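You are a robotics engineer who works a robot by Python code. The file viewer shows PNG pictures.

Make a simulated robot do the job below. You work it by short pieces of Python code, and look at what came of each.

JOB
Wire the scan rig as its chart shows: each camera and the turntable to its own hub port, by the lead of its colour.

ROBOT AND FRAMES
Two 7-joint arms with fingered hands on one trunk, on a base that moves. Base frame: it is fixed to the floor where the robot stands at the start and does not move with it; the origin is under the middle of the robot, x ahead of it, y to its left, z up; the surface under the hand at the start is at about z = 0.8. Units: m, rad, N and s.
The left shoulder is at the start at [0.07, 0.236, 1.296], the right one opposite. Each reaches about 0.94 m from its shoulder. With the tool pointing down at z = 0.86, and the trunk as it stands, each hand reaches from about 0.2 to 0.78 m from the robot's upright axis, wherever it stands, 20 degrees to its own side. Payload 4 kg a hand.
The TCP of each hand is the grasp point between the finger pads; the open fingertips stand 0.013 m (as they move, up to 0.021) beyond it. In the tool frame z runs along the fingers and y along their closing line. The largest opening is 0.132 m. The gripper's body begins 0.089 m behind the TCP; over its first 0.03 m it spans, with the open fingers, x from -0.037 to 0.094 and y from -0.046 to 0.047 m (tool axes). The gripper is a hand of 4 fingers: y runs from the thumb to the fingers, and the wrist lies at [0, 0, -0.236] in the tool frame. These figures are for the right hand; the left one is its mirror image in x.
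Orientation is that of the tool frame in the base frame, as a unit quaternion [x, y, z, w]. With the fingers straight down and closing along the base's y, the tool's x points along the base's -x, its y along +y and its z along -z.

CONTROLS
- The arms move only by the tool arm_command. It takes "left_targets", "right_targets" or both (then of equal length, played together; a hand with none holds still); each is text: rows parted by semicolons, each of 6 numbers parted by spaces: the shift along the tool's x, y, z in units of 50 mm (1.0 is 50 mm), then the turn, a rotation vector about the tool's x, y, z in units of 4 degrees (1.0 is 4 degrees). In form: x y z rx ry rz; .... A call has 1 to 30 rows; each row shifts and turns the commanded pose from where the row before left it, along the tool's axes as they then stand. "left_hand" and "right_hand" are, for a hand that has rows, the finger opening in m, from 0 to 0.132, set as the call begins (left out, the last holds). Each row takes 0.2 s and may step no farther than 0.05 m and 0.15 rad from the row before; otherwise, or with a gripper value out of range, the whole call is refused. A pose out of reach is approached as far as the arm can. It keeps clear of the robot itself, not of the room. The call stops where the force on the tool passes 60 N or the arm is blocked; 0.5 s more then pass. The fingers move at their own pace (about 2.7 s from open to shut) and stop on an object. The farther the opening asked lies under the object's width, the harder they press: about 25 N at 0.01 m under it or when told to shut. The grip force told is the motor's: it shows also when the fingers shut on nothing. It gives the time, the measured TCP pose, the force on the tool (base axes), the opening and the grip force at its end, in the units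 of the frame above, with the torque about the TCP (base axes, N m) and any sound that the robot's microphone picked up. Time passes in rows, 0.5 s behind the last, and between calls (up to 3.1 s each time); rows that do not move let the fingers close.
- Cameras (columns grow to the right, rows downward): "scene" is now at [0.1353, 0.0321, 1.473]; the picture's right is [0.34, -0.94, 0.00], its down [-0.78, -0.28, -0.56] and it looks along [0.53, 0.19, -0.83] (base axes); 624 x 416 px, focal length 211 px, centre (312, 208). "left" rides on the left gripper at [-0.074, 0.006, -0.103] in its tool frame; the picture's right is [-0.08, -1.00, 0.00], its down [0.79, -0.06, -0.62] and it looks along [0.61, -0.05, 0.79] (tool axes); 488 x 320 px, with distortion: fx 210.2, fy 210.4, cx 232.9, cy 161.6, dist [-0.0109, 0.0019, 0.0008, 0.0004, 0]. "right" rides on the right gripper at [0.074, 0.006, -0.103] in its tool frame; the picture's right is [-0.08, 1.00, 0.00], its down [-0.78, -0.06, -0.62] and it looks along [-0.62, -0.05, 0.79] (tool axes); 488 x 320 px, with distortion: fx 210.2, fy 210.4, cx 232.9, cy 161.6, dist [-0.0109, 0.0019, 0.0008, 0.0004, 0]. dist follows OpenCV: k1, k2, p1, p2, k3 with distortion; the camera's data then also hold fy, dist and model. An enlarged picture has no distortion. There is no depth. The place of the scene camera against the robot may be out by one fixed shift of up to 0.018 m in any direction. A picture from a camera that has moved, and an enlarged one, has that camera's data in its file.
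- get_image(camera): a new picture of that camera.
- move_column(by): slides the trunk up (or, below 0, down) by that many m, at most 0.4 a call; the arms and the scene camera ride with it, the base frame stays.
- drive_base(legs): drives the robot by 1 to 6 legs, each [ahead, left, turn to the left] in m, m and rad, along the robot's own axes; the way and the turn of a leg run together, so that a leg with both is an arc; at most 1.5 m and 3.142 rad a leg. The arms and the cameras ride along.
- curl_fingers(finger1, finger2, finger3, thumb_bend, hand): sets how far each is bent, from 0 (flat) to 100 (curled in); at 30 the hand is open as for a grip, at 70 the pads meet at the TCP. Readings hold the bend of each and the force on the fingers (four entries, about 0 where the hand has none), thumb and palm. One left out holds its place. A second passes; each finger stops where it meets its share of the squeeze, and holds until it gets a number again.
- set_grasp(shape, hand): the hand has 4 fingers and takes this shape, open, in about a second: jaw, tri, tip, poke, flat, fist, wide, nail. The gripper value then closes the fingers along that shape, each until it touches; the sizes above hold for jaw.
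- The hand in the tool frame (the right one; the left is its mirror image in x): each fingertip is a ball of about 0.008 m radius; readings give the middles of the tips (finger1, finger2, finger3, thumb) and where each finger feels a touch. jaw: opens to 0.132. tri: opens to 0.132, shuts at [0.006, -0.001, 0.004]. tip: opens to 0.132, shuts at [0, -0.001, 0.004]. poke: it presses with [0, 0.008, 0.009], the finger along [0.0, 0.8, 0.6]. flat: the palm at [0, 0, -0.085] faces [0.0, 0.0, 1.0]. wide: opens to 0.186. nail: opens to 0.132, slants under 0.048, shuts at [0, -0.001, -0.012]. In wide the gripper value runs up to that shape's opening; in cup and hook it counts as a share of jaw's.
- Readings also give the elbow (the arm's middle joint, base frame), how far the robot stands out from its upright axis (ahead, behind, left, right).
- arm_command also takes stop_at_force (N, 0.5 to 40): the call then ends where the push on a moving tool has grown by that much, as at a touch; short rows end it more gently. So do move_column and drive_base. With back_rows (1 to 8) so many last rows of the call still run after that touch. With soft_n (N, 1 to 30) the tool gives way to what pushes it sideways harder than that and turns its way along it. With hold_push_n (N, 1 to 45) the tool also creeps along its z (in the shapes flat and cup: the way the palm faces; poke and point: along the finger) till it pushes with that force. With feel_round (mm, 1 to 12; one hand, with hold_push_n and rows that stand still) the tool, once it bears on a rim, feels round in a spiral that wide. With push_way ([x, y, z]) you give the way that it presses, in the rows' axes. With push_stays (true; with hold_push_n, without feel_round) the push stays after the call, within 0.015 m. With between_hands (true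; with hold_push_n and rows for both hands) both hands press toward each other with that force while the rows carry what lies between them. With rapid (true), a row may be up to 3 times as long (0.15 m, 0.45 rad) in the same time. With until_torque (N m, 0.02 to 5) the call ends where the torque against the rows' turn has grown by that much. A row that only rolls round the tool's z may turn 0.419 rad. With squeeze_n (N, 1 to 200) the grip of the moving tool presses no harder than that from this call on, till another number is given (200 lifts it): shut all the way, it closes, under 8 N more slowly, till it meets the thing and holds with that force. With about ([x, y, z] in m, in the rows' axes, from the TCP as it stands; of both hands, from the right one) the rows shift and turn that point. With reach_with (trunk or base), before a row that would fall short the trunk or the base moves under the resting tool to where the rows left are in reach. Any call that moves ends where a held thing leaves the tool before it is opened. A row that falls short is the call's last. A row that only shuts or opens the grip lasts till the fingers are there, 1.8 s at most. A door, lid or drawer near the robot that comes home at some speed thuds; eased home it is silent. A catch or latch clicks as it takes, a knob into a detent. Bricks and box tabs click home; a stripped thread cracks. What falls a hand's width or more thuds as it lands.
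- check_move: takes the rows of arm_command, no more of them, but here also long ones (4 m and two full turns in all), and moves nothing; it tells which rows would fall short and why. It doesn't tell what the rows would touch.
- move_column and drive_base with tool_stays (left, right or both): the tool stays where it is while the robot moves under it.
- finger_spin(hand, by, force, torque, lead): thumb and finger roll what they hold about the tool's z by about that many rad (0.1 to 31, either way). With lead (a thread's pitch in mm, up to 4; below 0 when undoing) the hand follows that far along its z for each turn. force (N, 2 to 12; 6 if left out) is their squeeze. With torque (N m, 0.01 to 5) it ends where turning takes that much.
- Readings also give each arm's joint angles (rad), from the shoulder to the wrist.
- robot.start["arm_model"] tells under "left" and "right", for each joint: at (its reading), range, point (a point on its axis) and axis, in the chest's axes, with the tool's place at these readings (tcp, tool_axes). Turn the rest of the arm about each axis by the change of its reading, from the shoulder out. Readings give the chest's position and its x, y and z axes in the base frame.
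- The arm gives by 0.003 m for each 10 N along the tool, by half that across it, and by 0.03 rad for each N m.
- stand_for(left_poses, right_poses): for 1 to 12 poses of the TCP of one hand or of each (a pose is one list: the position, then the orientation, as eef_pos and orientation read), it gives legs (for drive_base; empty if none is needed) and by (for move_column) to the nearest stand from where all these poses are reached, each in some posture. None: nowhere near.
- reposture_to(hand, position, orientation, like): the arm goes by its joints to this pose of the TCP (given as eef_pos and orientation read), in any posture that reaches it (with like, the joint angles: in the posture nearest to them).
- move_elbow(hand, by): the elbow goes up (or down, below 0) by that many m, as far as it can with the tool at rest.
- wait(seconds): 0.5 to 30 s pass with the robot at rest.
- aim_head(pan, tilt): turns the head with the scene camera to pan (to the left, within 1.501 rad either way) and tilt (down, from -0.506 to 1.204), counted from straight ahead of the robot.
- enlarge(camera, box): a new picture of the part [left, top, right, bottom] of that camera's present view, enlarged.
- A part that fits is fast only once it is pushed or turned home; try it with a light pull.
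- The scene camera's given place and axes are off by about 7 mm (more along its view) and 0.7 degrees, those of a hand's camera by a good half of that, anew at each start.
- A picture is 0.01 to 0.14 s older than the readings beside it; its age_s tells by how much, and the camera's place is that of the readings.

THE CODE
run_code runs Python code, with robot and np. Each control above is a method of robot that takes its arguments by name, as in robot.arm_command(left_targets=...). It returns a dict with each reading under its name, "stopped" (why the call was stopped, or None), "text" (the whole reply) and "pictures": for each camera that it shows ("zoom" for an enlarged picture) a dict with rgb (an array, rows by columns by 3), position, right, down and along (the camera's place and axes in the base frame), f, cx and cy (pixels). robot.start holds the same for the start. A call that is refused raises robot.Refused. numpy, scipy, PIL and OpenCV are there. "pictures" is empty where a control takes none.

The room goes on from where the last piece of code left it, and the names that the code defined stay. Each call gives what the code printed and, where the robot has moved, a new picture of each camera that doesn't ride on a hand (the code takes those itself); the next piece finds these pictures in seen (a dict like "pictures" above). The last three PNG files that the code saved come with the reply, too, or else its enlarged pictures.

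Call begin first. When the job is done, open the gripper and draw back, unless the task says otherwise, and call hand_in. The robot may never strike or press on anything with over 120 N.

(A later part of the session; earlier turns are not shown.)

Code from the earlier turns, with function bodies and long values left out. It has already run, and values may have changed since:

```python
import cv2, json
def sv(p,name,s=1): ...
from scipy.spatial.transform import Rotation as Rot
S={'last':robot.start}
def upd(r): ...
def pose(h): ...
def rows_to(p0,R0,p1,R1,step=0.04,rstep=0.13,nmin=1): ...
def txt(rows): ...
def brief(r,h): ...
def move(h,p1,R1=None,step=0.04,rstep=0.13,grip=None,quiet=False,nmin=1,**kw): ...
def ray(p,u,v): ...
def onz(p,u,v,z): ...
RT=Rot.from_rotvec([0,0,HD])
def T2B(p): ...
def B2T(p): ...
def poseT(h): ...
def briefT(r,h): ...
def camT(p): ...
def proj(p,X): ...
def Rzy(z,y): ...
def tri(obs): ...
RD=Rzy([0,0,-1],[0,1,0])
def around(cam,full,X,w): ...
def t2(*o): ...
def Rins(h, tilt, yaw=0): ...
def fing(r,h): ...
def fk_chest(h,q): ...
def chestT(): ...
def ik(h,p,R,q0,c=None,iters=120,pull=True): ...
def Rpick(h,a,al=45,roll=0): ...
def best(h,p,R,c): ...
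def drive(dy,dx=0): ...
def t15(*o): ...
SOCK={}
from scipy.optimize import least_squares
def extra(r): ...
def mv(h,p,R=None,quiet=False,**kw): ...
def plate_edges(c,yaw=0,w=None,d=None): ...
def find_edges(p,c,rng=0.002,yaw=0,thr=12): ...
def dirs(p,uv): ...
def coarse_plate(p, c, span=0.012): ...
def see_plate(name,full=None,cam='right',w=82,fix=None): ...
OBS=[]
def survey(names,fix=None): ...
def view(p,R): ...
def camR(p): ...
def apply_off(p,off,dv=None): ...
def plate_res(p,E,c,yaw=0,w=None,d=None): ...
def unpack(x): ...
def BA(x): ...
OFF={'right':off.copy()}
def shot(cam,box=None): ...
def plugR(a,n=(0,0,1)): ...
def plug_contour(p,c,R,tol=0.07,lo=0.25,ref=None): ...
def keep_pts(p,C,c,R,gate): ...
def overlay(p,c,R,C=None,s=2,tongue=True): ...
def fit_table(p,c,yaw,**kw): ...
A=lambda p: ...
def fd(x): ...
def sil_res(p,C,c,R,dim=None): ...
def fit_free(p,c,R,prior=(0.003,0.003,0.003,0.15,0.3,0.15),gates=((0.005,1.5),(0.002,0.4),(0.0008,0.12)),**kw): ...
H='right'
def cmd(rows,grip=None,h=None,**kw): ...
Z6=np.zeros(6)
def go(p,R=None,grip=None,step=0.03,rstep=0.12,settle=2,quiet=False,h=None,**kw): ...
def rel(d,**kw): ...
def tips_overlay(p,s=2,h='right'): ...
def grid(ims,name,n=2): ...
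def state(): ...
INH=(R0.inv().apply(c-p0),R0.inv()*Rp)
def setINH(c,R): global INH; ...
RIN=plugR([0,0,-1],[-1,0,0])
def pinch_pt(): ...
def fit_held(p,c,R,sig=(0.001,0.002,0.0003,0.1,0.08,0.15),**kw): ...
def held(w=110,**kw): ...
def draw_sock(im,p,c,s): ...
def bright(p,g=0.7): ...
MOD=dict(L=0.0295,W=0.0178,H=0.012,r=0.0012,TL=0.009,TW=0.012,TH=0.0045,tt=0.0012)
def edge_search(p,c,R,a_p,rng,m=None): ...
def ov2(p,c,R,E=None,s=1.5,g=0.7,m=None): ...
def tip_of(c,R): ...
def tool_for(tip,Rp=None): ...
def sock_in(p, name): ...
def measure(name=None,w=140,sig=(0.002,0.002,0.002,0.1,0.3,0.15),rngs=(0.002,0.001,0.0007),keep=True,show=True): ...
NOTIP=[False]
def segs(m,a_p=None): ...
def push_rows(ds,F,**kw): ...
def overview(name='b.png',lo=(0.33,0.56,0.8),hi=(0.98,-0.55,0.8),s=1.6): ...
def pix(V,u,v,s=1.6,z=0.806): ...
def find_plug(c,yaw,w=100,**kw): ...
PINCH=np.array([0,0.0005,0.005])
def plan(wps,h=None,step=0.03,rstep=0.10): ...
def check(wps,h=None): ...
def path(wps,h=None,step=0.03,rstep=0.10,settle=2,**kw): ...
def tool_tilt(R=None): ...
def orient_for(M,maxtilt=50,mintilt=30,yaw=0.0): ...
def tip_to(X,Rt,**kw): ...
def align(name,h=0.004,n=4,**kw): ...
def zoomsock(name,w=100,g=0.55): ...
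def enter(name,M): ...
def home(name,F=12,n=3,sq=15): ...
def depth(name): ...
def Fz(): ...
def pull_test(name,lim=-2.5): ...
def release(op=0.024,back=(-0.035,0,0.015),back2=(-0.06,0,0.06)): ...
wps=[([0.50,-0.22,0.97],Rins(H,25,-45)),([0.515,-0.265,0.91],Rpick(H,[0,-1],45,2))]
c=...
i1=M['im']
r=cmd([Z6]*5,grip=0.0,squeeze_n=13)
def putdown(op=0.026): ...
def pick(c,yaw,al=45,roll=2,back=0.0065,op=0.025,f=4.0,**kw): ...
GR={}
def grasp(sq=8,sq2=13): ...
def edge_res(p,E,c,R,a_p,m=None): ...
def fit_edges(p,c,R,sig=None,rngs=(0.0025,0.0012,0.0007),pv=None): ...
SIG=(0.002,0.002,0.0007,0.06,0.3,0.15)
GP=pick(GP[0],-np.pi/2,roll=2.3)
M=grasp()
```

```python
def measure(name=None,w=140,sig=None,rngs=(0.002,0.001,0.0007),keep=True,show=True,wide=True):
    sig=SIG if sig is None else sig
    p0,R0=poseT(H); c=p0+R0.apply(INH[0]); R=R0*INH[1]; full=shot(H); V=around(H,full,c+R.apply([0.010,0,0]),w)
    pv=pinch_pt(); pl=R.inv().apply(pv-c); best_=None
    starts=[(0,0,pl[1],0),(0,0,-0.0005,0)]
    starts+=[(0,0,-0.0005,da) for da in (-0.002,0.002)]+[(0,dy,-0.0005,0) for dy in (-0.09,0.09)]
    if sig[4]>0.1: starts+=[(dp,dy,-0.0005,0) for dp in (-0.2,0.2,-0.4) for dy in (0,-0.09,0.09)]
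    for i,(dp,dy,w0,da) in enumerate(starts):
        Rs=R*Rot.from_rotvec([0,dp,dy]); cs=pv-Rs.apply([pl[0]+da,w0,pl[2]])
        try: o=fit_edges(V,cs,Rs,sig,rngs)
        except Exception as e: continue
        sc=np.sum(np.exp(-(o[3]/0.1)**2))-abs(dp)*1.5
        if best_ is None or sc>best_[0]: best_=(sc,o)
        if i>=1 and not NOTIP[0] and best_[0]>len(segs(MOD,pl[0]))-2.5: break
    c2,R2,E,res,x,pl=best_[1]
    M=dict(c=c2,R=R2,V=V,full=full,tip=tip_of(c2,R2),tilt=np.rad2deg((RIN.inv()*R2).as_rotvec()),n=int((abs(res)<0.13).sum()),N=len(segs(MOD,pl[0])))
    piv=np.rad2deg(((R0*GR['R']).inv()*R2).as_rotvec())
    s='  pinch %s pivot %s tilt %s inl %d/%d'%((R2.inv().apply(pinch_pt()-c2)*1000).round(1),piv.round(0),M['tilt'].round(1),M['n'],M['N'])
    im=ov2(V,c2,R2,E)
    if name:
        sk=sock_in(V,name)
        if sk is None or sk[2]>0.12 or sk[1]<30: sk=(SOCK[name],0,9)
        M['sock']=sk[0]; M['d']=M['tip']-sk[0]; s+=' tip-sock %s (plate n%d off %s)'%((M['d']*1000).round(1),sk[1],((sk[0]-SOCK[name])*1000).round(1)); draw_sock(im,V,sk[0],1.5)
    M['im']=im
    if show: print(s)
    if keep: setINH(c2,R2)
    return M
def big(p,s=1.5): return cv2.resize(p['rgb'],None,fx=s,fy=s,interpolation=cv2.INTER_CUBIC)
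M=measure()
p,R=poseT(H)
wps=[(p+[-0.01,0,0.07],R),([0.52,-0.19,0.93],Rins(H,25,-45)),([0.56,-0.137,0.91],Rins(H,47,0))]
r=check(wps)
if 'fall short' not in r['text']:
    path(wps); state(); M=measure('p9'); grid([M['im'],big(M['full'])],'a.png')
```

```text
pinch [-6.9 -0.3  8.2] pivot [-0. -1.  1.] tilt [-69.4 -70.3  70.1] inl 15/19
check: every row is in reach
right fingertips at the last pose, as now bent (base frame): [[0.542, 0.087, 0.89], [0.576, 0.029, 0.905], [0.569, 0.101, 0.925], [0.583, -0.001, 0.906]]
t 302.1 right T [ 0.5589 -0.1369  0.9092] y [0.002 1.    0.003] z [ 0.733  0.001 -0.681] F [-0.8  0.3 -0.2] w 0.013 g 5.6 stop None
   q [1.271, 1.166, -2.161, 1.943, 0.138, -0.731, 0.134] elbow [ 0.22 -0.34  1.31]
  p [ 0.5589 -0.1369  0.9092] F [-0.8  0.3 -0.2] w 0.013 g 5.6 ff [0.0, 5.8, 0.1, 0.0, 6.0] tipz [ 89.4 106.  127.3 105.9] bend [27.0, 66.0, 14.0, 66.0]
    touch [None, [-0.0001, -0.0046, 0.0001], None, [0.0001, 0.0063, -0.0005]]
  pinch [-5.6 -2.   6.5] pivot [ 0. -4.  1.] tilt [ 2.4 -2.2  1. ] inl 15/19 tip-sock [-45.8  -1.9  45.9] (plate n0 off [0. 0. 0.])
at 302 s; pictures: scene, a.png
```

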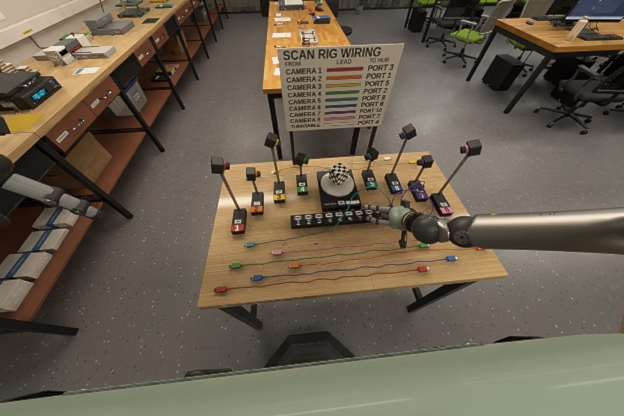

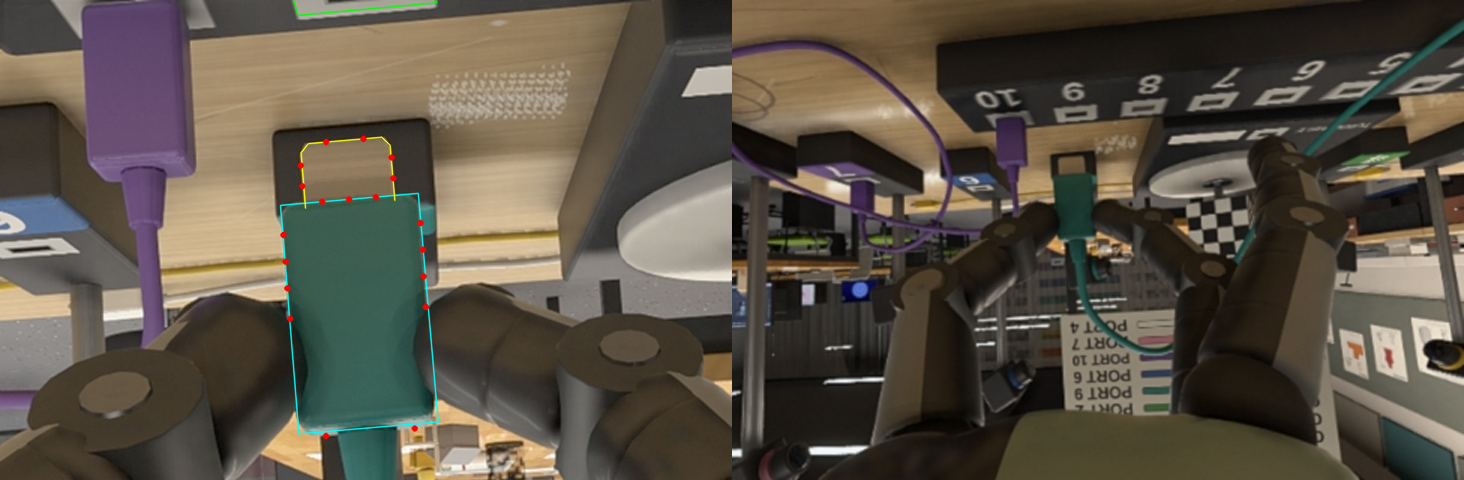

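```python
L_=[]
for o in OBS:
    if o['view'] not in [l[0] for l in L_]:
        p0,R0=o['tool']; L_.append((o['view'],R0.inv().apply(o['p']['position']-p0),(R0.inv()*Rot.from_matrix(camR(o['p']))).as_rotvec()))
for l in L_: print(l[0],l[1]*1000,l[2])
p0,R0=poseT(H)
for k in range(3):
    q=camT(robot.get_image(camera=H)['pictures'][H]); print(R0.inv().apply(q['position']-p0)*1000,q['age_s'])
r=robot.get_image(camera=H); print(r.keys())
```

```text
43.0 [  75.8138    6.187  -102.85  ] [-0.5033 -0.5473  1.581 ]
44.8 [  75.126     5.5982 -103.6238] [-0.5079 -0.5467  1.5808]
47.0 [  75.7352    4.7124 -103.3961] [-0.5072 -0.5448  1.5815]
49.7 [  73.8214    5.4303 -103.2632] [-0.5071 -0.5481  1.58  ]
52.2 [  74.5162    3.8594 -103.7751] [-0.5061 -0.5455  1.5796]
57.4 [  74.86      5.4817 -104.9146] [-0.5061 -0.5461  1.58  ]
68.7 [  74.6927    8.054  -102.4958] [-0.5071 -0.5455  1.5844]
70.6 [  74.5118    6.187  -103.0045] [-0.5059 -0.5454  1.5806]
[  74.3045    4.2402 -103.8996] 0.097
[  74.3045    4.2402 -103.8996] 0.097
[  74.3045    4.2402 -103.8996] 0.097
dict_keys(['stopped', 'text', 'taken', 'pictures'])
at 302 s; pictures: none, as the robot has not moved
```

```python
MOUNT={'right':(np.array([0.0745,0.0058,-0.1033]),Rot.from_rotvec(np.mean([l[2] for l in L_],0)))}
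def shot(cam,box=None):
    if box is None: p=camT(robot.get_image(camera=cam)['pictures'][cam])
    else: p=camT(robot.enlarge(camera=cam,box=[int(round(b)) for b in box])['pictures']['zoom'])
    if cam in MOUNT:
        p0,R0=poseT(cam); p['position']=p0+R0.apply(MOUNT[cam][0]); p['right'],p['down'],p['along']=(R0*MOUNT[cam][1]).as_matrix().T
    return apply_off(p,OFF[cam]) if cam in OFF else p
M=measure('p9')
Rt=orient_for(M); tip_to(SOCK['p9']+[0,0,0.014],Rt,step=0.015,stop_at_force=4); state()
M=align('p9'); state()
M2=enter('p9',M); grid([M['im'],zoomsock('p9',140)],'a.png')
```

```text
pinch [-5.9 -0.5  6.6] pivot [ 0. -4.  1.] tilt [ 2.6 -2.   1. ] inl 14/17 tip-sock [-45.5  -0.5  45.5] (plate n0 off [0. 0. 0.])
  p [ 0.6037 -0.1379  0.8761] F [0.  0.1 0.7] w 0.013 g 5.4 ff [0.0, 5.9, 0.0, 0.0, 5.9] tipz [57.5 73.1 95.8 72.8] bend [26.0, 66.0, 14.0, 66.0]
    touch [None, [-0.0002, -0.0046, 0.0007], None, [0.0007, 0.0067, -0.0004]]
  pinch [-6.  -0.4  6.6] pivot [ 1. -4.  1.] tilt [2.2 0.2 0.5] inl 15/19 tip-sock [-0.8 -1.3 13.9] (plate n48 off [ 1.3  0.2 -1.2])
  pinch [-5.2 -0.1  6. ] pivot [  1. -10.   2.] tilt [ 2.9 -5.8  0.3] inl 12/17 tip-sock [-3.   1.1  4.4] (plate n52 off [2.2 0.9 0. ])
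  pinch [-6.  -0.6  6.7] pivot [-0. -4.  1.] tilt [ 2.   0.8 -0.9] inl 15/17 tip-sock [ 3.1 -0.5  3.4] (plate n52 off [ 2.   1.5 -0.3])
  pinch [-6.  -0.6  6.6] pivot [ 0. -4.  1.] tilt [ 2.6  1.  -0.9] inl 15/17 tip-sock [-0.7 -0.2  3.4] (plate n52 off [ 1.8  0.8 -0.2])
  tool tilt 49.9
  p [ 0.6037 -0.1368  0.8665] F [ 0.6 -0.3 -1. ] w 0.013 g 6.2 ff [0.0, 5.9, 0.0, 0.0, 6.0] tipz [49.1 63.8 87.9 62.9] bend [26.0, 66.0, 14.0, 66.0]
    touch [None, [0.0, -0.0049, 0.001], None, [0.0005, 0.0065, 0.0002]]
  !! stopped in row 8 (right hand): the force on the tool changed by as much as was asked; the commanded pose now lies on the row's line, as far along as the tool got
  p [ 0.6057 -0.1361  0.8617] F [-0.7  0.6  0.2] w 0.0125 g 9.3 ff [0.0, 8.7, 0.0, 0.0, 8.6] tipz [43.5 59.  83.1 58. ] bend [26.0, 66.0, 14.0, 66.0]
    touch [None, [-0.0002, -0.0051, 0.0009], None, [-0.0012, 0.0072, 0.0012]]
  pinch [-6.1 -0.3  6.8] pivot [ 0. -3.  2.] tilt [2.3 1.5 0.1] inl 10/11 tip-sock [ 0.6  0.5 -1.6] (plate n45 off [2.9 0.6 0.1])
at 310 s; pictures: scene, a.png
```

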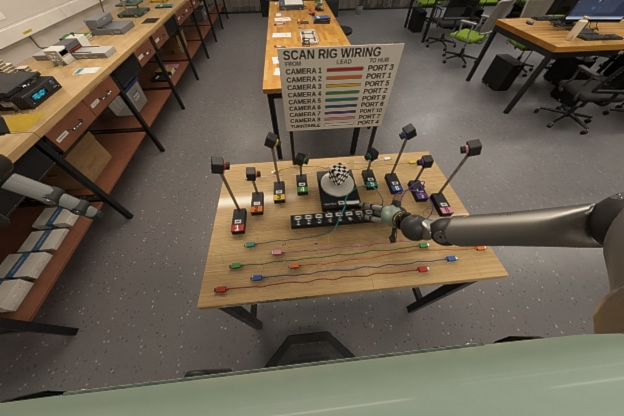

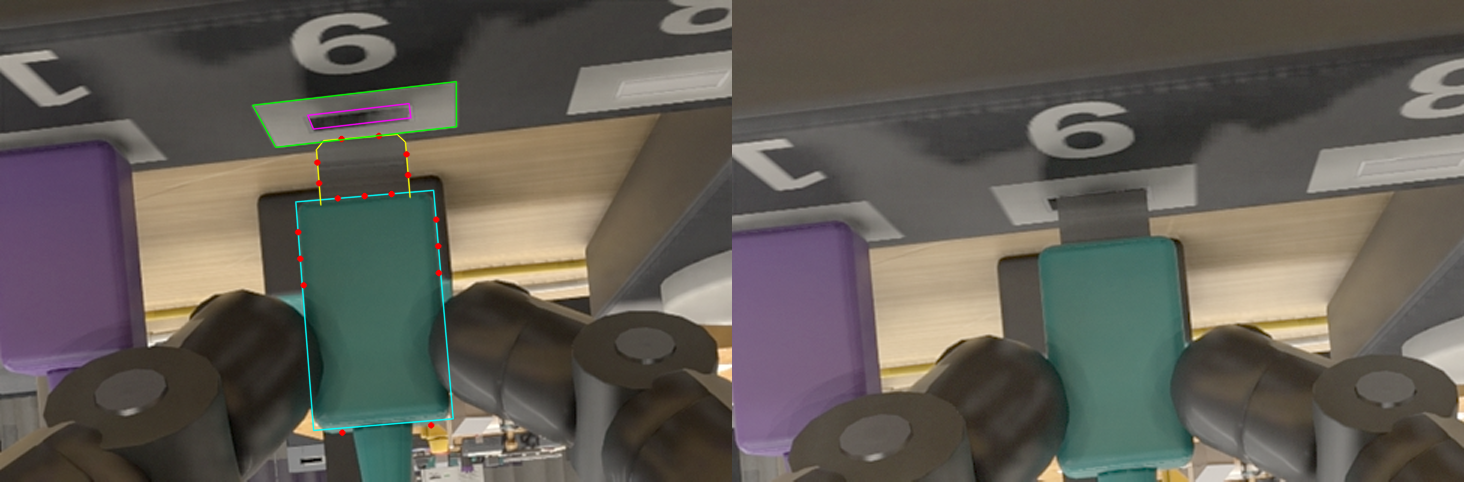

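```python
def home(name,sq=15,n=4):
    snap=False; z0=poseT(H)[0][2]
    for k in range(n):
        ff=S['last'][H+'_finger forces']; F=12+min(ff[0]+ff[2],8)+(3 if k else 0)
        r=push_rows([[0,0,0]]*12,F,squeeze_n=sq); state(); z=poseT(H)[0][2]
        if snap: break
        if 'snap' in r['text']: snap=True
        elif k>=1 and z0-z<0.005: print('not sinking'); break
    return snap
ok=home('p9'); print(ok); i1=zoomsock('p9',130)
if ok: i2=pull_test('p9'); grid([i1,i2],'a.png')
else: grid([i1],'a.png',1)
```

```text
p [ 0.6053 -0.136   0.8564] F [-2.9 -0.6 10.7] w 0.0146 g 14.6 ff [0.0, 16.0, 0.1, 0.1, 16.9] tipz [37.7 53.8 78.  54. ] bend [27.0, 67.0, 14.0, 65.0]
    touch [None, [0.0, -0.0045, -0.0005], None, [0.0004, 0.0062, 0.0001]]
  !! heard: snap
  p [ 0.6067 -0.1373  0.8528] F [-2.1 -2.  14.4] w 0.0147 g 14.7 ff [5.6, 15.7, 0.0, 0.0, 16.7] tipz [36.  50.4 75.7 50.1] bend [26.0, 67.0, 14.0, 65.0]
    touch [[0.0046, 0.0042, 0.0053], [-0.0004, -0.0041, 0.0002], None, [0.0006, 0.0055, 0.0003]]
  p [ 0.6083 -0.1371  0.8526] F [-2.8 -3.8 20.7] w 0.015 g 14.8 ff [8.4, 15.8, 0.0, 0.0, 16.8] tipz [36.4 50.3 76.2 49.8] bend [26.0, 67.0, 14.0, 65.0]
    touch [[0.0047, 0.0053, 0.0051], [-0.0003, -0.0043, -0.0004], None, [0.0001, 0.0058, 0.0003]]
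True
  pull [np.float64(18.3), np.float64(13.4), np.float64(8.7), np.float64(7.3), np.float64(1.1), np.float64(2.6), np.float64(0.6), np.float64(-0.7), np.float64(-2.1), np.float64(-5.1)]
at 325 s; pictures: scene, a.png
```

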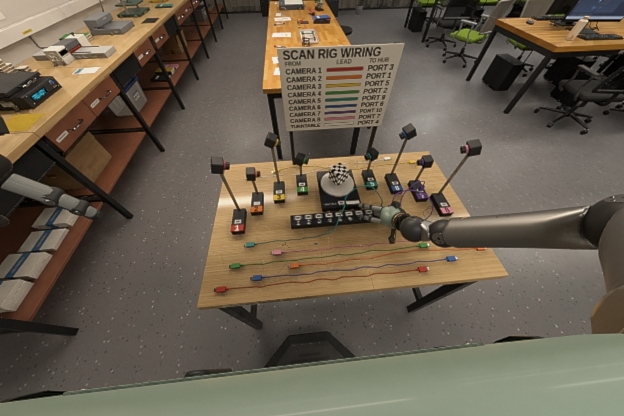

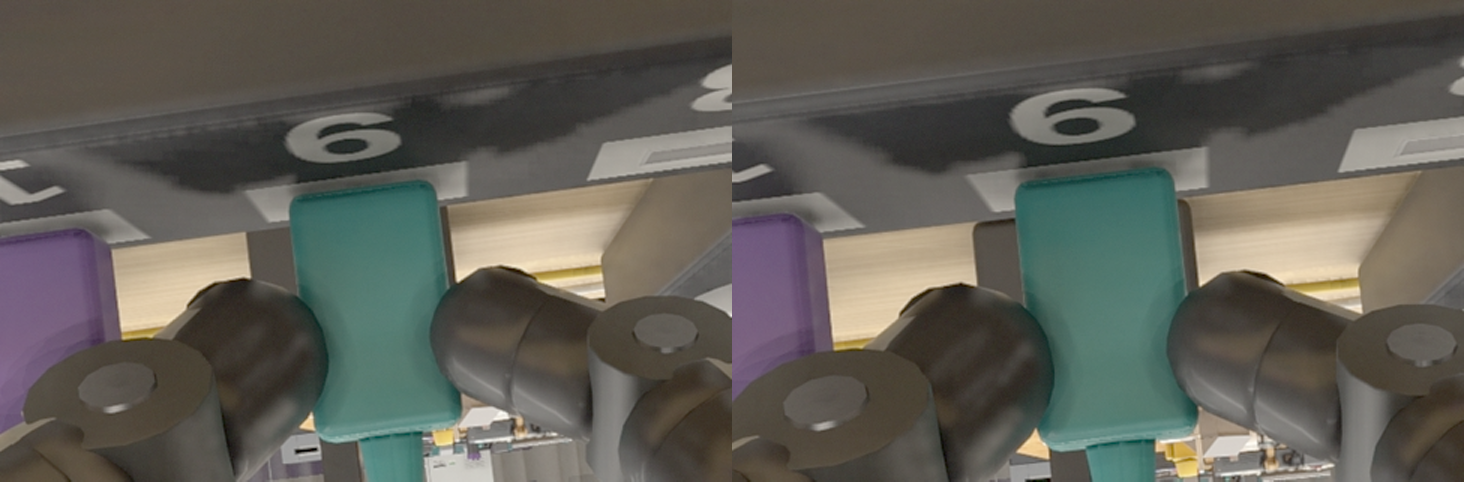

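```python
release(op=0.023)
wps=[([0.50,-0.45,1.08],Rins(H,25,0))]; r=check(wps)
if 'fall short' not in r['text']: path(wps)
OV=overview()
p,R=poseT('left')
for sg in (1,-1):
    check([([0.46,0.58,1.15],Rot.from_rotvec([0,0,sg*np.pi/2])*RD),([0.50,0.50,1.15],Rins('left',15))],'left')
```

```text
p [ 0.6057 -0.1354  0.8556] F [0.8 0.5 0.4] w 0.0227 g 0.0 ff [0.3, 0.0, 0.0, 0.1, 0.0] tipz [37.9 52.5 77.4 52.9] bend [26.0, 64.0, 14.0, 64.0]
    touch [[0.0057, -0.0011, 0.0039], None, None, None]
  p [ 0.5708 -0.135   0.8701] F [-0.2 -0.5 -0.1] w 0.0239 g 0.0 ff [0.0, 0.0, 0.0, 0.1, 0.1] tipz [62.5 67.5 98.6 67.4] bend [2.0, 63.0, 2.0, 63.0]
  p [ 0.5095 -0.136   0.9312] F [-1.   0.6  0. ] w 0.0239 g 0.0 ff [0.0, 0.0, 0.0, 0.1, 0.0] tipz [123.8 128.6 159.9 128.5] bend [2.0, 63.0, 2.0, 63.0]
check: every row is in reach
right fingertips at the last pose, as now bent (base frame): [[0.549, -0.21, 1.08], [0.598, -0.283, 1.075], [0.589, -0.199, 1.1], [0.607, -0.322, 1.077]]
t 333.4 right T [ 0.5006 -0.448   1.0785] y [0.003 1.    0.001] z [ 0.422  0.    -0.907] F [ 0.2  0.8 -0.4] w 0.0239 g 0.0 stop None
   q [1.471, 1.604, -1.513, 1.506, -1.093, 0.045, -0.082] elbow [ 0.09 -0.38  1.38]
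check: every row is in reach
left fingertips at the last pose, as now bent (base frame): [[0.352, 0.509, 1.158], [0.37, 0.543, 1.147], [0.395, 0.521, 1.17], [0.331, 0.688, 1.148]]
check: left hand would fall short: row 3, 4, 5, 6, 7, 8, 9, 10 (row 3: joint 2, 7 at its end (1 is at the shoulder); short by 0.011 m and 0.14 rad; another posture of the arm reaches the last pose; with reach_with the robot looks for a place from which the rows are in reach)
left fingertips at the last pose, as now bent (base frame): [[0.352, 0.509, 1.158], [0.37, 0.543, 1.147], [0.395, 0.521, 1.17], [0.331, 0.688, 1.148]]
at 333 s; pictures: scene, b.png
```

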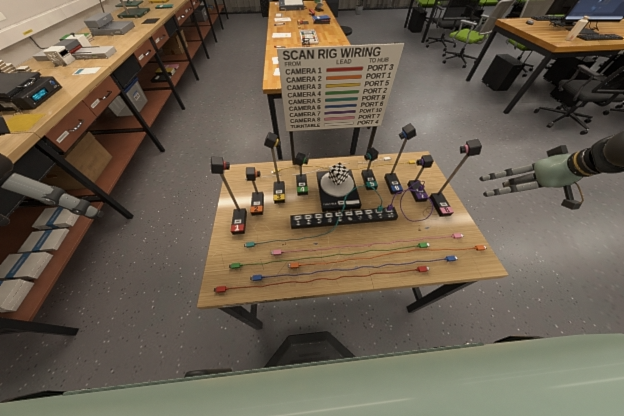

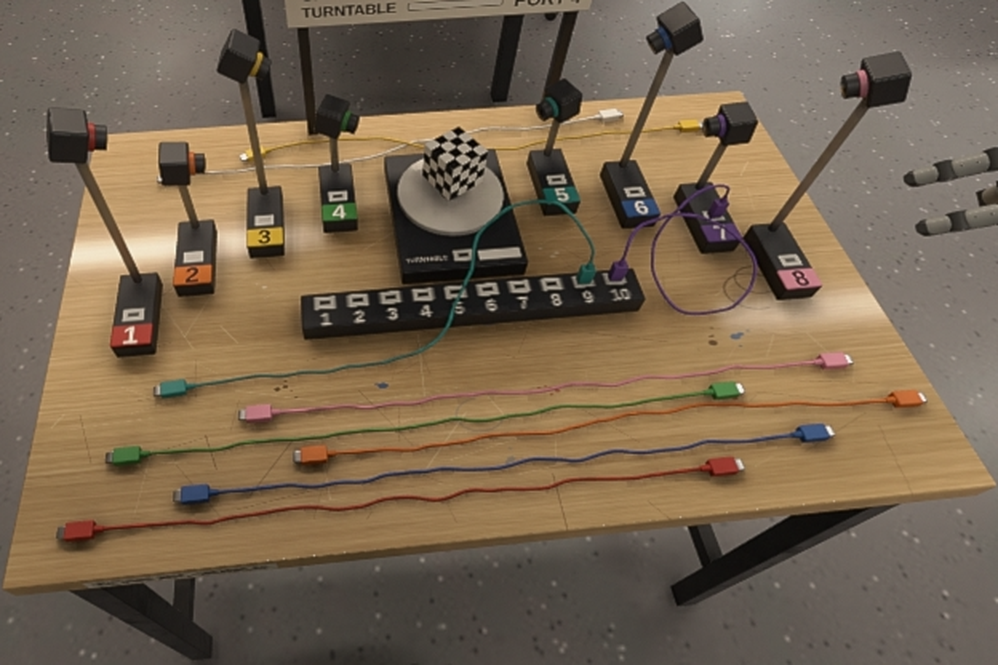

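```python
path([([0.46,0.58,1.15],Rot.from_rotvec([0,0,np.pi/2])*RD),([0.50,0.55,1.15],Rins('left',15))],h='left')
drive(-0.40); r=upd(robot.move_column(by=-0.05)); r=upd(robot.aim_head(pan=0.1,tilt=0.95))
H='left'; briefT(r,'left'); briefT(r,'right')
OBSR=OBS; OBS=[]
def survey(names):
    full=shot(H); got=[]
    for n in names:
        o=see_plate(n,full,cam=H)
        if o and o['rms']<0.35 and len(o['E'])>=45 and o['sc']>0.75:
            o['view']=S['last']['time']; o['tool']=poseT(H); OBS.append(o); got.append(n)
    print('  ',got); return full
FREE=['p%d'%i for i in range(1,9)]+['tt','c1','c2','c3','c4','c5','c6']
def view(p,R,via=()):
    wps=list(via)+[(p,R)]; r=robot.check_move(**{H+'_targets':txt(plan(wps,H,step=0.12,rstep=0.35))})
    if 'fall short' in r['text']: print(r['text'][:300]); return
    path(wps,settle=3); return survey(FREE)
cmd([Z6]*2,grip=0.06)
f=view([0.50,0.17,0.97],Rins(H,0))
f=view([0.57,0.17,0.92],Rins(H,40))
f=view([0.53,0.13,0.94],Rins(H,20,30))
f=view([0.53,0.13,0.94],Rins(H,15,-35))
f=view([0.58,0.30,0.92],Rins(H,35,0))
f=view([0.56,0.26,0.93],Rpick(H,[0.3,1],45),via=[([0.54,0.22,0.96],Rins(H,35,45))])
f=view([0.535,0.38,0.91],Rpick(H,[0,1],45,2))
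sv(f,'a.png',1.5)
```

```text
t 341.8 left T [0.4987 0.5496 1.1526] y [ 0.003 -1.     0.003] z [ 0.26  -0.002 -0.966] F [ 0.2  0.3 -1.4] w 0.132 g 0.1 stop None
   q [-0.569, 2.122, 0.559, 2.135, -1.082, 0.126, 0.958] elbow [0.2  0.72 1.53]
base [ 0.0011 -0.2044  0.    ] 0.277 None
t 347.2 left T [0.4991 0.1487 1.1014] y [ 0.009 -1.     0.004] z [ 0.26  -0.002 -0.966] F [ 0.2  1.1 -0.2] w 0.132 g 0.0 stop None
t 347.2 right T [ 0.5069 -0.8479  1.03  ] y [ 0.001  1.    -0.001] z [ 0.421 -0.001 -0.907] F [-0.3 -0.   0.5] w 0.0239 g 0.1 stop None
t 351.1 left T [0.4975 0.1717 0.9709] y [ 0.003 -1.     0.002] z [-0.    -0.002 -1.   ] F [-0.6 -1.2 -0.5] w 0.0603 g 0.1 stop None
   q [-0.96, 2.299, 0.504, 1.836, -0.913, 0.237, 0.853] elbow [0.28 0.28 1.44]
   ['p1', 'p2', 'p3', 'p6', 'p7', 'c1', 'c3', 'c4']
t 353.2 left T [0.5708 0.1692 0.9197] y [-0.001 -1.    -0.002] z [ 0.643  0.001 -0.766] F [-0.3  0.4 -0.1] w 0.0603 g 0.1 stop None
   q [-1.107, 2.157, 0.293, 1.993, -0.11, -0.546, 0.613] elbow [0.26 0.32 1.39]
   ['p1', 'p2', 'p3', 'p4', 'p5', 'tt', 'c2', 'c3', 'c4']
t 355.4 left T [0.5309 0.1297 0.9392] y [ 0.501 -0.866  0.003] z [ 0.305  0.173 -0.937] F [ 0.4 -0.6 -0.2] w 0.0603 g 0.1 stop None
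   q [-1.089, 2.419, 0.557, 2.0, -0.836, -0.288, 1.637] elbow [0.32 0.25 1.43]
   ['p2', 'p4', 'p6', 'c2', 'c3', 'c4']
t 358.5 left T [0.5299 0.1315 0.9413] y [-0.574 -0.819  0.005] z [ 0.203 -0.148 -0.968] F [-0.2 -0.4  0.1] w 0.0603 g 0.2 stop None
   q [-0.967, 2.313, 0.356, 1.895, -0.511, 0.096, 0.3] elbow [0.28 0.28 1.44]
   ['p1', 'p2', 'p3', 'p4', 'p5', 'p6', 'tt', 'c3']
t 361.5 left T [0.5824 0.2962 0.9184] y [-0.008 -1.     0.001] z [ 0.573 -0.006 -0.82 ] F [-0.1  0.4  0.3] w 0.0603 g 0.1 stop None
   q [-1.035, 1.955, 0.305, 1.717, -0.234, -0.161, 0.405] elbow [0.21 0.35 1.37]
   ['p1', 'p2', 'c1', 'c2', 'c3']
left hand would fall short: row 8, 9, 10, 11 (row 8: joint 1, 2 at its end (1 is at the shoulder); short by 0.005 m and 0.227 rad; another posture of the arm reaches the last pose; with reach_with the robot looks for a place from which the rows are in reach)
left fingertips at the last pose, as now 
left hand would fall short: row 5, 6 (row 5: joint 1, 2 at its end (1 is at the shoulder); short by 0.016 m and 0.332 rad; another posture of the arm reaches the last pose; with reach_with the robot looks for a place from which the rows are in reach)
left fingertips at the last pose, as now bent (ba
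Traceback (most recent call last):
  File "code65", line 26, in <module>
    sv(f,'a.png',1.5)
    ~~^^^^^^^^^^^^^^^
  File "code1", line 9, in sv
    im=Image.fromarray(p['rgb'])
                       ~^^^^^^^
TypeError: 'NoneType' object is not subscriptable
at 362 s; pictures: scene, 628_zoom.png, 629_zoom.png, 630_zoom.png
```

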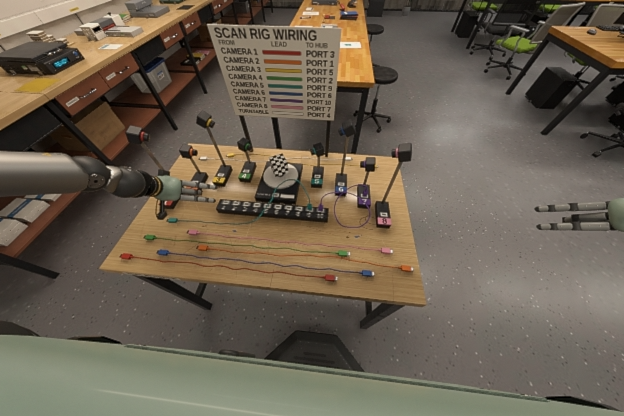

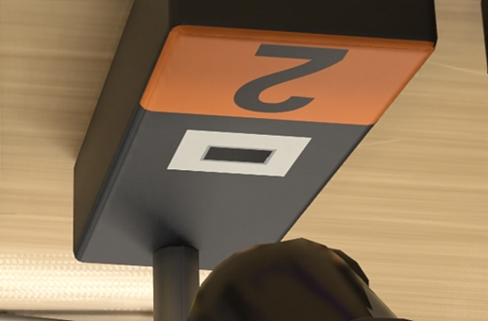

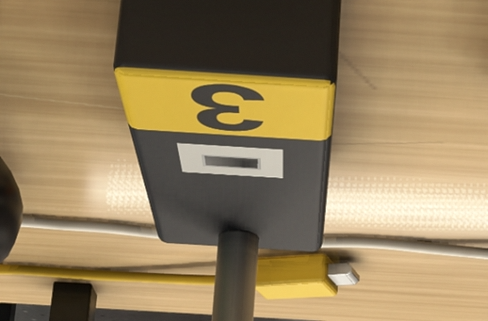

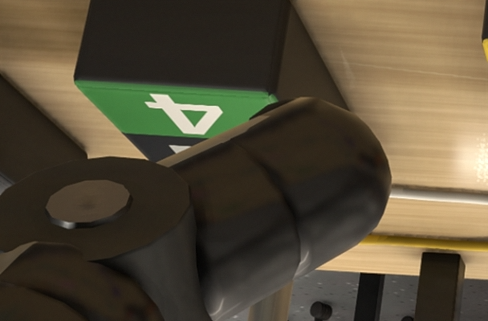

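```python
c,C=chestT(); print(c)
def iks(h,p,R,seeds):
    out=[]
    for s in seeds:
        q,e,m,pts=ik(h,p,R,s,chestT()[0])
        if e<0.003: out.append((round(m.min(),2),q.round(2),pts[3].round(2)))
    return out
LS=[[0.8,0.8,s3*1.0,1.5,-0.7,-0.5,s7] for s3 in (-1,1) for s7 in (-1.8,0,1.8)]
for nm,p,R in [('park',[0.42,0.30,1.18],Rins('left',15)),('pick',[0.525,0.38,0.815],Rpick('left',[0,1],45,2)),('c5',[0.788,-0.15,0.853],Rins('left',47))]:
    print(nm)
    for o in iks('left',p,R,LS): print('  ',o)
```

```text
[ 0.0057 -0.2065  1.3272]
park
   (np.float64(0.34), array([ 2.46, -0.06,  1.91,  2.06,  1.01,  0.42,  1.14]), array([0.3 , 0.03, 1.59]))
   (np.float64(0.34), array([ 2.46, -0.06,  1.91,  2.06,  1.02,  0.42,  1.14]), array([0.3 , 0.03, 1.59]))
pick
   (np.float64(0.44), array([ 0.52,  0.74, -0.56,  1.11, -1.02, -1.45, -1.97]), array([0.23, 0.25, 1.11]))
   (np.float64(0.16), array([ 1.09,  0.77, -1.66,  1.  , -1.31, -0.81, -1.23]), array([0.31, 0.25, 1.2 ]))
   (np.float64(0.37), array([ 0.38,  0.51, -0.49,  1.09,  1.1 , -1.42,  2.31]), array([0.21, 0.18, 1.05]))
   (np.float64(0.5), array([ 0.49,  0.73, -0.53,  1.14, -0.96, -1.47, -2.04]), array([0.22, 0.25, 1.11]))
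   (np.float64(0.2), array([ 0.74, -0.2 ,  1.02,  1.12,  1.01, -0.14,  1.15]), array([ 0.32, -0.02,  1.08]))
   (np.float64(0.29), array([ 0.62, -0.11,  0.73,  1.07,  1.15, -0.34,  1.33]), array([0.29, 0.01, 1.06]))
c5
   (np.float64(0.55), array([ 0.77,  0.15, -0.99,  0.98, -0.07, -0.83, -0.52]), array([0.33, 0.05, 1.09]))
   (np.float64(0.6), array([ 0.9 ,  0.2 , -1.22,  0.98, -0.21, -0.8 , -0.19]), array([0.35, 0.07, 1.12]))
   (np.float64(0.61), array([ 1.  ,  0.21, -1.4 ,  0.97, -0.3 , -0.76,  0.05]), array([0.37, 0.07, 1.15]))
   (np.float64(0.49), array([ 0.69,  0.08, -0.82,  0.98,  0.05, -0.84, -0.78]), array([0.31, 0.03, 1.07]))
   (np.float64(0.49), array([ 0.7 ,  0.09, -0.83,  0.98,  0.04, -0.84, -0.77]), array([0.31, 0.03, 1.08]))
at 362 s; pictures: none, as the robot has not moved
```

```python
wps=[([0.50,0.30,1.0],Rins(H,20)),([0.40,0.42,1.08],Rins(H,10))]
r=check(wps)
if 'fall short' not in r['text']:
    path(wps)
    def reposture(h,p,R,like):
        r=upd(robot.reposture_to(hand=h,position=[float(v) for v in T2B(p)],orientation=[float(v) for v in (RT*R).as_quat()],like=like)); extra(r); briefT(r,h); print('   q',r[h+'_joint angles']); return r
    o=iks('left',[0.40,0.42,1.06],Rins(H,10),[[0.8,1.2,-0.9,1.7,-1.0,-0.3,-0.3]]); print(o)
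    reposture(H,[0.40,0.42,1.06],Rins(H,10),[float(v) for v in o[0][1]])
```

```text
check: every row is in reach
left fingertips at the last pose, as now bent (base frame): [[0.277, 0.407, 1.087], [0.285, 0.475, 1.076], [0.32, 0.419, 1.095], [0.264, 0.55, 1.077]]
t 364.1 left T [0.4006 0.4191 1.0812] y [ 0.004 -1.    -0.002] z [ 0.177  0.003 -0.984] F [ 0.6 -0.4  0.1] w 0.0603 g 0.1 stop None
   q [0.199, 1.997, -0.473, 1.737, -1.059, 0.347, 0.147] elbow [0.07 0.35 1.46]
[(np.float64(0.51), array([ 0.08,  2.05, -0.52,  1.74, -0.88,  0.38,  0.2 ]), array([0.09, 0.34, 1.47]))]
t 365.0 left T [0.3998 0.4199 1.061 ] y [-0.004 -1.     0.   ] z [ 0.171 -0.001 -0.985] F [0.4 0.9 0.5] w 0.0603 g 0.1 stop None
   q [0.093, 2.032, -0.499, 1.751, -0.918, 0.356, 0.188]
at 365 s; pictures: scene
```

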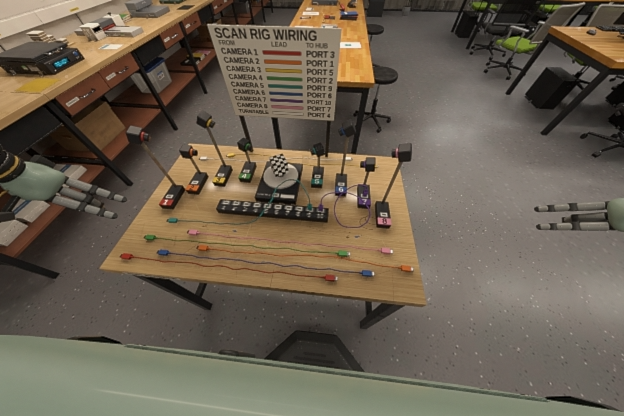

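```python
f=view([0.535,0.38,0.93],Rpick(H,[0,1],45,2),via=[([0.47,0.42,0.99],Rot.from_rotvec([0,0,np.deg2rad(80)])*Rins(H,-20))])
if f is not None:
    f=view([0.56,0.26,0.93],Rpick(H,[0.3,1],45))
    f=view([0.53,0.38,0.90],Rpick(H,[0,1],45,2))
    sv(f,'a.png',1.5)
else: grid([np.zeros((8,8,3),np.uint8)],'a.png',1)
```

```text
left hand would fall short: row 7, 8, 9, 10, 11, 12, 13, 14 (row 7: joint 1 at its end (1 is at the shoulder); short by 0.011 m and 0.349 rad; another posture of the arm reaches the last pose; with reach_with the robot looks for a place from which the rows are in reach)
left fingertips at the last p
at 365 s; pictures: scene, a.png
```

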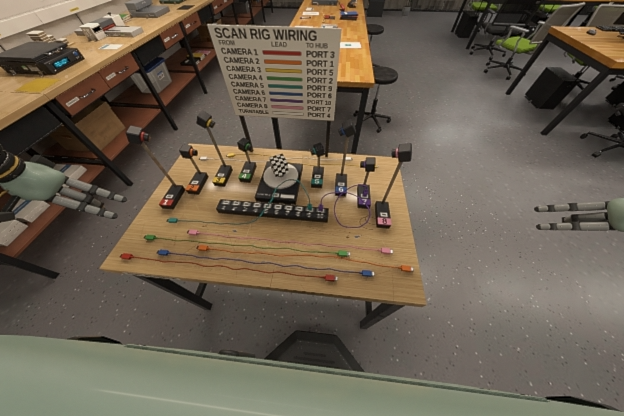

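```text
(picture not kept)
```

```python
path([([0.47,0.40,1.0],Rins(H,25))])
r=upd(robot.move_elbow(hand=H,by=-0.25)); extra(r); print(r['left_joint angles'],B2T(r['left_elbow']))
f=view([0.535,0.38,0.93],Rpick(H,[0,1],45,2))
if f is not None:
    f=view([0.56,0.26,0.93],Rpick(H,[0.3,1],45))
    f=view([0.53,0.38,0.90],Rpick(H,[0,1],45,2))
    sv(f,'a.png',1.5)
else: grid([np.zeros((8,8,3),np.uint8)],'a.png',1)
```

```text
t 366.5 left T [0.4725 0.3982 1.0005] y [ 0.008 -1.    -0.003] z [ 0.424  0.006 -0.906] F [ 1.2 -0.  -0.3] w 0.0603 g 0.1 stop None
   q [0.161, 1.838, -0.604, 1.77, -0.656, 0.098, 0.199] elbow [0.08 0.37 1.4 ]
  !! left hand out of reach, approached as far as the arm can: row 1
[2.405, 1.758, -2.379, 1.702, -1.166, -0.127, -0.052] [0.0532 0.3768 1.2773]
t 375.3 left T [0.5362 0.3778 0.9297] y [-0.999  0.001  0.035] z [-0.024  0.706 -0.708] F [ 0.1 -0.3 -0.1] w 0.0603 g 0.1 stop None
   q [1.698, 0.716, -2.416, 1.34, -1.347, -0.353, -0.888] elbow [0.35 0.25 1.34]
   ['c1', 'c2', 'c3']
t 377.0 left T [0.5573 0.2605 0.9312] y [-0.958  0.286 -0.005] z [ 0.206  0.677 -0.706] F [ 0.9 -0.6 -0.4] w 0.0603 g 0.0 stop None
   q [1.735, 0.592, -2.405, 1.62, -1.367, -0.482, -0.745] elbow [0.37 0.21 1.35]
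   ['p1', 'p2', 'c2', 'c3', 'c4']
t 378.9 left T [0.5314 0.3813 0.8992] y [-0.999  0.005  0.041] z [-0.025  0.707 -0.707] F [-0.9  0.1  0.2] w 0.0603 g 0.0 stop None
   q [1.625, 0.702, -2.4, 1.288, -1.312, -0.368, -0.897] elbow [0.35 0.24 1.32]
   ['c1', 'c2']
at 379 s; pictures: scene, a.png
```

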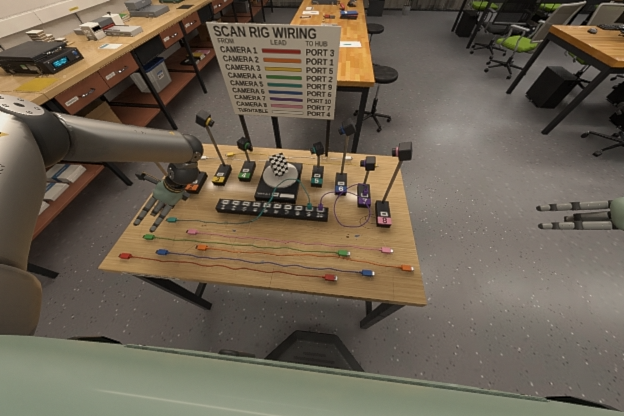

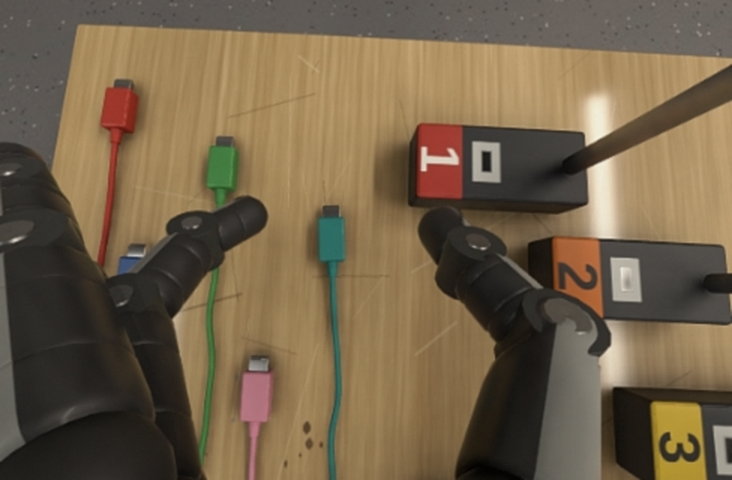

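```python
LL=[]
for o in OBS:
    if o['view'] not in [l[0] for l in LL]:
        p0,R0=o['tool']; LL.append((o['view'],R0.inv().apply(o['p']['position']-p0),(R0.inv()*Rot.from_matrix(camR(o['p']))).as_rotvec()))
print(np.mean([l[1] for l in LL],0),np.std([l[1] for l in LL],0))
ML=(np.mean([l[1] for l in LL],0),Rot.from_rotvec(np.mean([l[2] for l in LL],0)))
views=[l[0] for l in LL]; good=[o for o in OBS if o['rms']<0.3]
def avgpose(o):
    p=dict(o['p']); p0,R0=o['tool']; p['position']=0.5*(p['position']+p0+R0.apply(ML[0])); return p
GP_=[avgpose(o) for o in good]
def BA2(x):
    off=x[:6]; sh=x[6:10]; ex=x[10:14].reshape(2,2); dv=x[14:].reshape(-1,6); res=[]; Rw=Rot.from_rotvec([0,0,sh[3]]); c0=np.array([0.65,0.15,0])
    for o,p in zip(good,GP_):
        X=SOCK[o['name']].copy()
        if o['name'] in('c1','c2'): X[:2]+=ex[int(o['name'][1])-1]
        X=Rw.apply(X-c0)+c0+sh[:3]
        res.append(plate_res(apply_off(p,off,dv[views.index(o['view'])]),o['E'],X,0.0015+sh[3])/0.0003)
    res+=[(dv/np.array([.0006]*3+[.002]*3)).ravel(),off/np.array([.005]*3+[.008]*3),sh/np.array([.005,.005,.001,.01]),ex.ravel()/0.002]
    return np.concatenate(res)
f=least_squares(BA2,np.zeros(14+6*len(views)),loss='soft_l1',x_scale=0.001)
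print('off',f.x[:6],'shift',f.x[6:10],'c1,c2',f.x[10:14],'rms',np.sqrt(np.mean(f.fun**2))*0.3); print(f.x[14:].reshape(-1,6)*1000)
print(np.sqrt(np.diag(np.linalg.inv(f.jac.T@f.jac)))[:10]*1000)
OFF['left']=f.x[:6].copy(); MOUNT['left']=ML
SOCK['c1'][:2]+=f.x[10:12]; SOCK['c2'][:2]+=f.x[12:14]
cmd([Z6]*6,grip=0.025); full=shot(H); Vt=around(H,full,poseT(H)[0],150); grid([tips_overlay(Vt,1.5,H)],'a.png',1); print(S['last']['left_fingertips'])
```

```text
[-0.0743  0.0068 -0.1034] [0.0013 0.0009 0.001 ]
off [ 0.0032  0.0012  0.0049  0.0049 -0.002   0.0018] shift [-0.0005  0.      0.0003  0.0024] c1,c2 [-0.0001 -0.0005 -0.0002 -0.0004] rms 0.08564221976094247
[[ 1.1581  0.1791 -0.3599 -0.1866 -0.1473 -0.0949]
 [-0.2816 -0.0916 -0.0104 -1.1222 -1.2859 -0.3567]
 [ 0.0734  0.371  -0.1953 -0.1569  0.2814  0.2414]
 [ 0.2113 -0.2127 -0.5393 -0.521  -0.6706 -1.5235]
 [-0.1196  0.1617 -0.1328  0.336  -0.5821  1.1778]
 [-1.0983  0.138   0.492   1.426  -0.6148 -0.1618]
 [ 0.118  -0.2808  0.2547  0.7152  0.8277  0.8919]
 [-0.0152 -0.2523  0.3865  0.9836 -0.6551 -1.4664]]
[0.514  0.488  0.7148 0.8764 1.2494 1.2606 0.5302 0.4989 0.6637 1.4868]
[[-0.023, 0.1015, -0.0118], [0.0003, 0.0203, 0.005], [0.0229, 0.1023, -0.012], [-0.0001, -0.0217, 0.003]]
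at 381 s; pictures: scene, a.png
```

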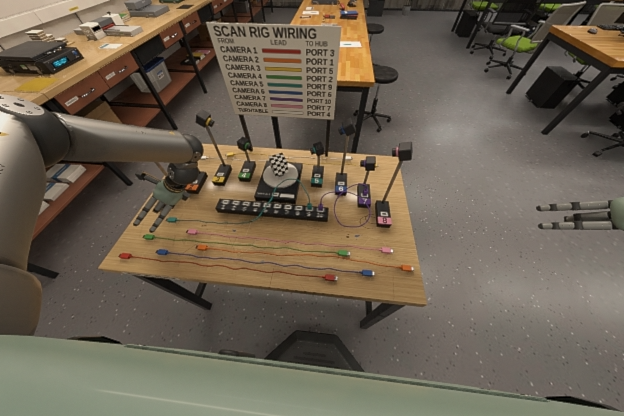

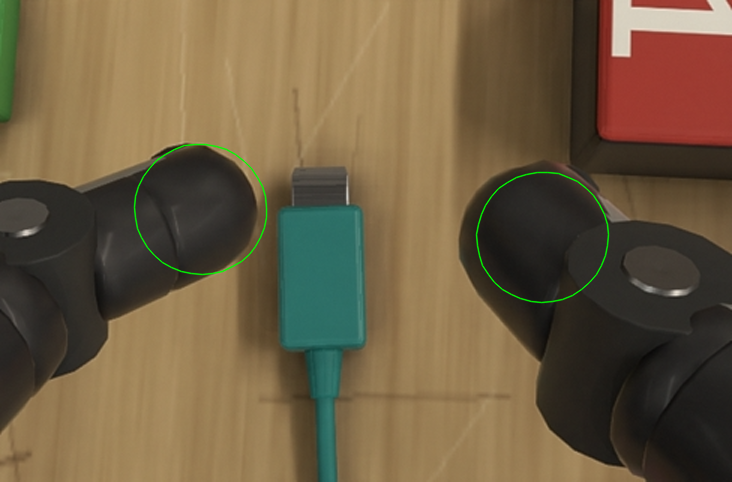

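```python
cg=onz(Vt,322/1.5,278/1.5,0.811); print(cg)
GP=pick(cg,np.pi/2,roll=1.5)
M=grasp(); grid([M['im']],'a.png',1); print(S['last']['left_joint angles'])
```

```text
[0.5219 0.3883 0.811 ]
plug [0.5217 0.3887 0.806 ] yaw 94.5
  !! stopped in row 8 (left hand): the force on the tool changed by as much as was asked; the commanded pose now lies on the row's line, as far along as the tool got
  p [0.5226 0.3785 0.815 ] F [-0.5  0.   1.8] w 0.0245 g 0.0 ff [0.1, 0.1, 0.0, 0.0, 2.6] tipz [41.7 11.3  9.3 11.8] bend [1.0, 63.0, 1.0, 63.0]
    touch [None, None, None, [0.006, -0.002, 0.0112]]
  pinch before closing [-6.2  0.5  5.5] rms 0.05
  p [0.5218 0.3779 0.8149] F [-1.6 -0.4  3.9] w 0.0151 g 8.4 ff [0.0, 7.0, 4.0, 0.1, 7.0] tipz [32.  11.9  4.8 11.8] bend [24.0, 66.0, 12.0, 65.0]
    touch [None, [-0.0002, -0.0051, 0.0015], [0.0039, 0.0001, 0.0042], [0.0006, 0.0075, 0.0005]]
  p [0.5226 0.379  0.8355] F [ 0.2  0.6 -0.6] w 0.0151 g 5.8 ff [0.1, 4.8, 0.0, 0.0, 4.8] tipz [50.3 31.1 17.7 31.6] bend [25.0, 66.0, 26.0, 65.0]
    touch [None, [-0.0016, -0.0049, -0.0009], None, [-0.0009, 0.0077, 0.0003]]
  pinch [-7.  -0.3  5.2] pivot [-1.  6. -1.] tilt [ 68.7 -65.9 -62.5] inl 15/17
  rel. table [-0.6  6.1 -0.6]
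[1.428, 0.653, -2.283, 1.1, -1.29, -0.393, -0.885]
at 396 s; pictures: scene, a.png
```

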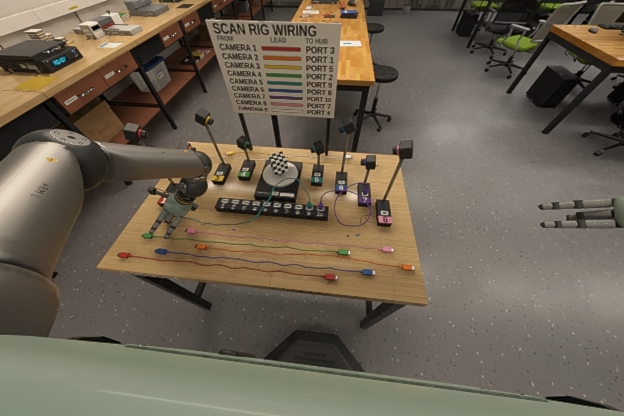

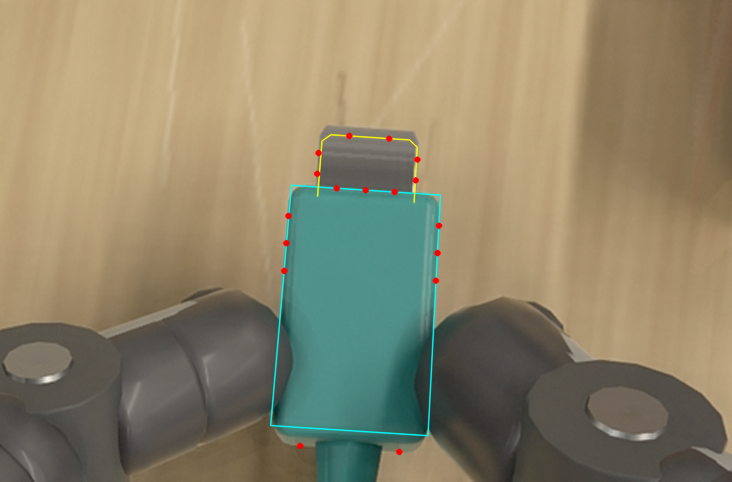

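```python
def edge_res(p,E,c,R,a_p,m=None):
    m=m or MOD; sg=segs(m,a_p); o=R.inv().apply(p['position']-c); D=R.inv().apply(dirs(p,E[:,1:3])); res=[]
    for e,d in zip(E,D):
        k,m0,hv,nn=sg[int(e[0])]
        f=lambda z:(o+d*(z-o[2])/d[2]-m0)@nn
        if k=='r':
            r1,r2=f(m0[2]),f(-m0[2]); res.append(0.6*(r2 if (o[0]>-m['L']/2 or abs(r2)<abs(r1)) else r1))
        elif k=='e':
            r1,r2=f(m0[2]),f(m['TH']/2)+0.0015; res.append(r1 if abs(r1)<abs(r2) else 0.7*r2)
        else: res.append(f(m0[2]))
    return np.array(res)
INH=(INH[0],GR['R']); M=measure(); i1=M['im']
p,R=poseT(H)
wps=[(p+[-0.005,-0.03,0.08],R),([0.52,0.22,0.98],Rins(H,20,45)),([0.53,0.05,1.03],Rins(H,25,0)),([0.52,-0.15,1.06],Rins(H,25,-10)),([0.53,-0.33,1.02],Rins(H,30,-25))]
r=check(wps)
if 'fall short' not in r['text']:
    path(wps); state(); M=measure(); grid([i1,M['im']],'a.png'); OV=overview()
```

```text
pinch [-7.  -0.3  5.4] pivot [-1.  6. -1.] tilt [ 68.6 -65.9 -62.7] inl 17/19
check: every row is in reach
left fingertips at the last pose, as now bent (base frame): [[0.57, -0.253, 1.005], [0.6, -0.194, 1.016], [0.609, -0.26, 1.029], [0.605, -0.162, 1.018]]
t 407.0 left T [ 0.5322 -0.3307  1.0207] y [-0.418 -0.908  0.005] z [ 0.456 -0.215 -0.864] F [ 0.5 -0.1 -0.3] w 0.0152 g 5.7 stop None
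   q [1.775, 0.0, -1.881, 1.754, -1.086, -0.368, 1.297] elbow [0.41 0.   1.39]
  p [ 0.5322 -0.3307  1.0207] F [ 0.5 -0.1 -0.3] w 0.0152 g 5.7 ff [0.0, 5.7, 0.0, 0.0, 5.6] tipz [206.3 216.2 228.1 217.1] bend [26.0, 66.0, 26.0, 65.0]
    touch [None, [-0.0005, -0.0053, -0.0003], None, [0.001, 0.0068, 0.0004]]
  pinch [-5.6 -0.3  6.3] pivot [-1. -8. -1.] tilt [ 22.1 -22.   -5.5] inl 19/19
at 407 s; pictures: scene, a.png, b.png
```

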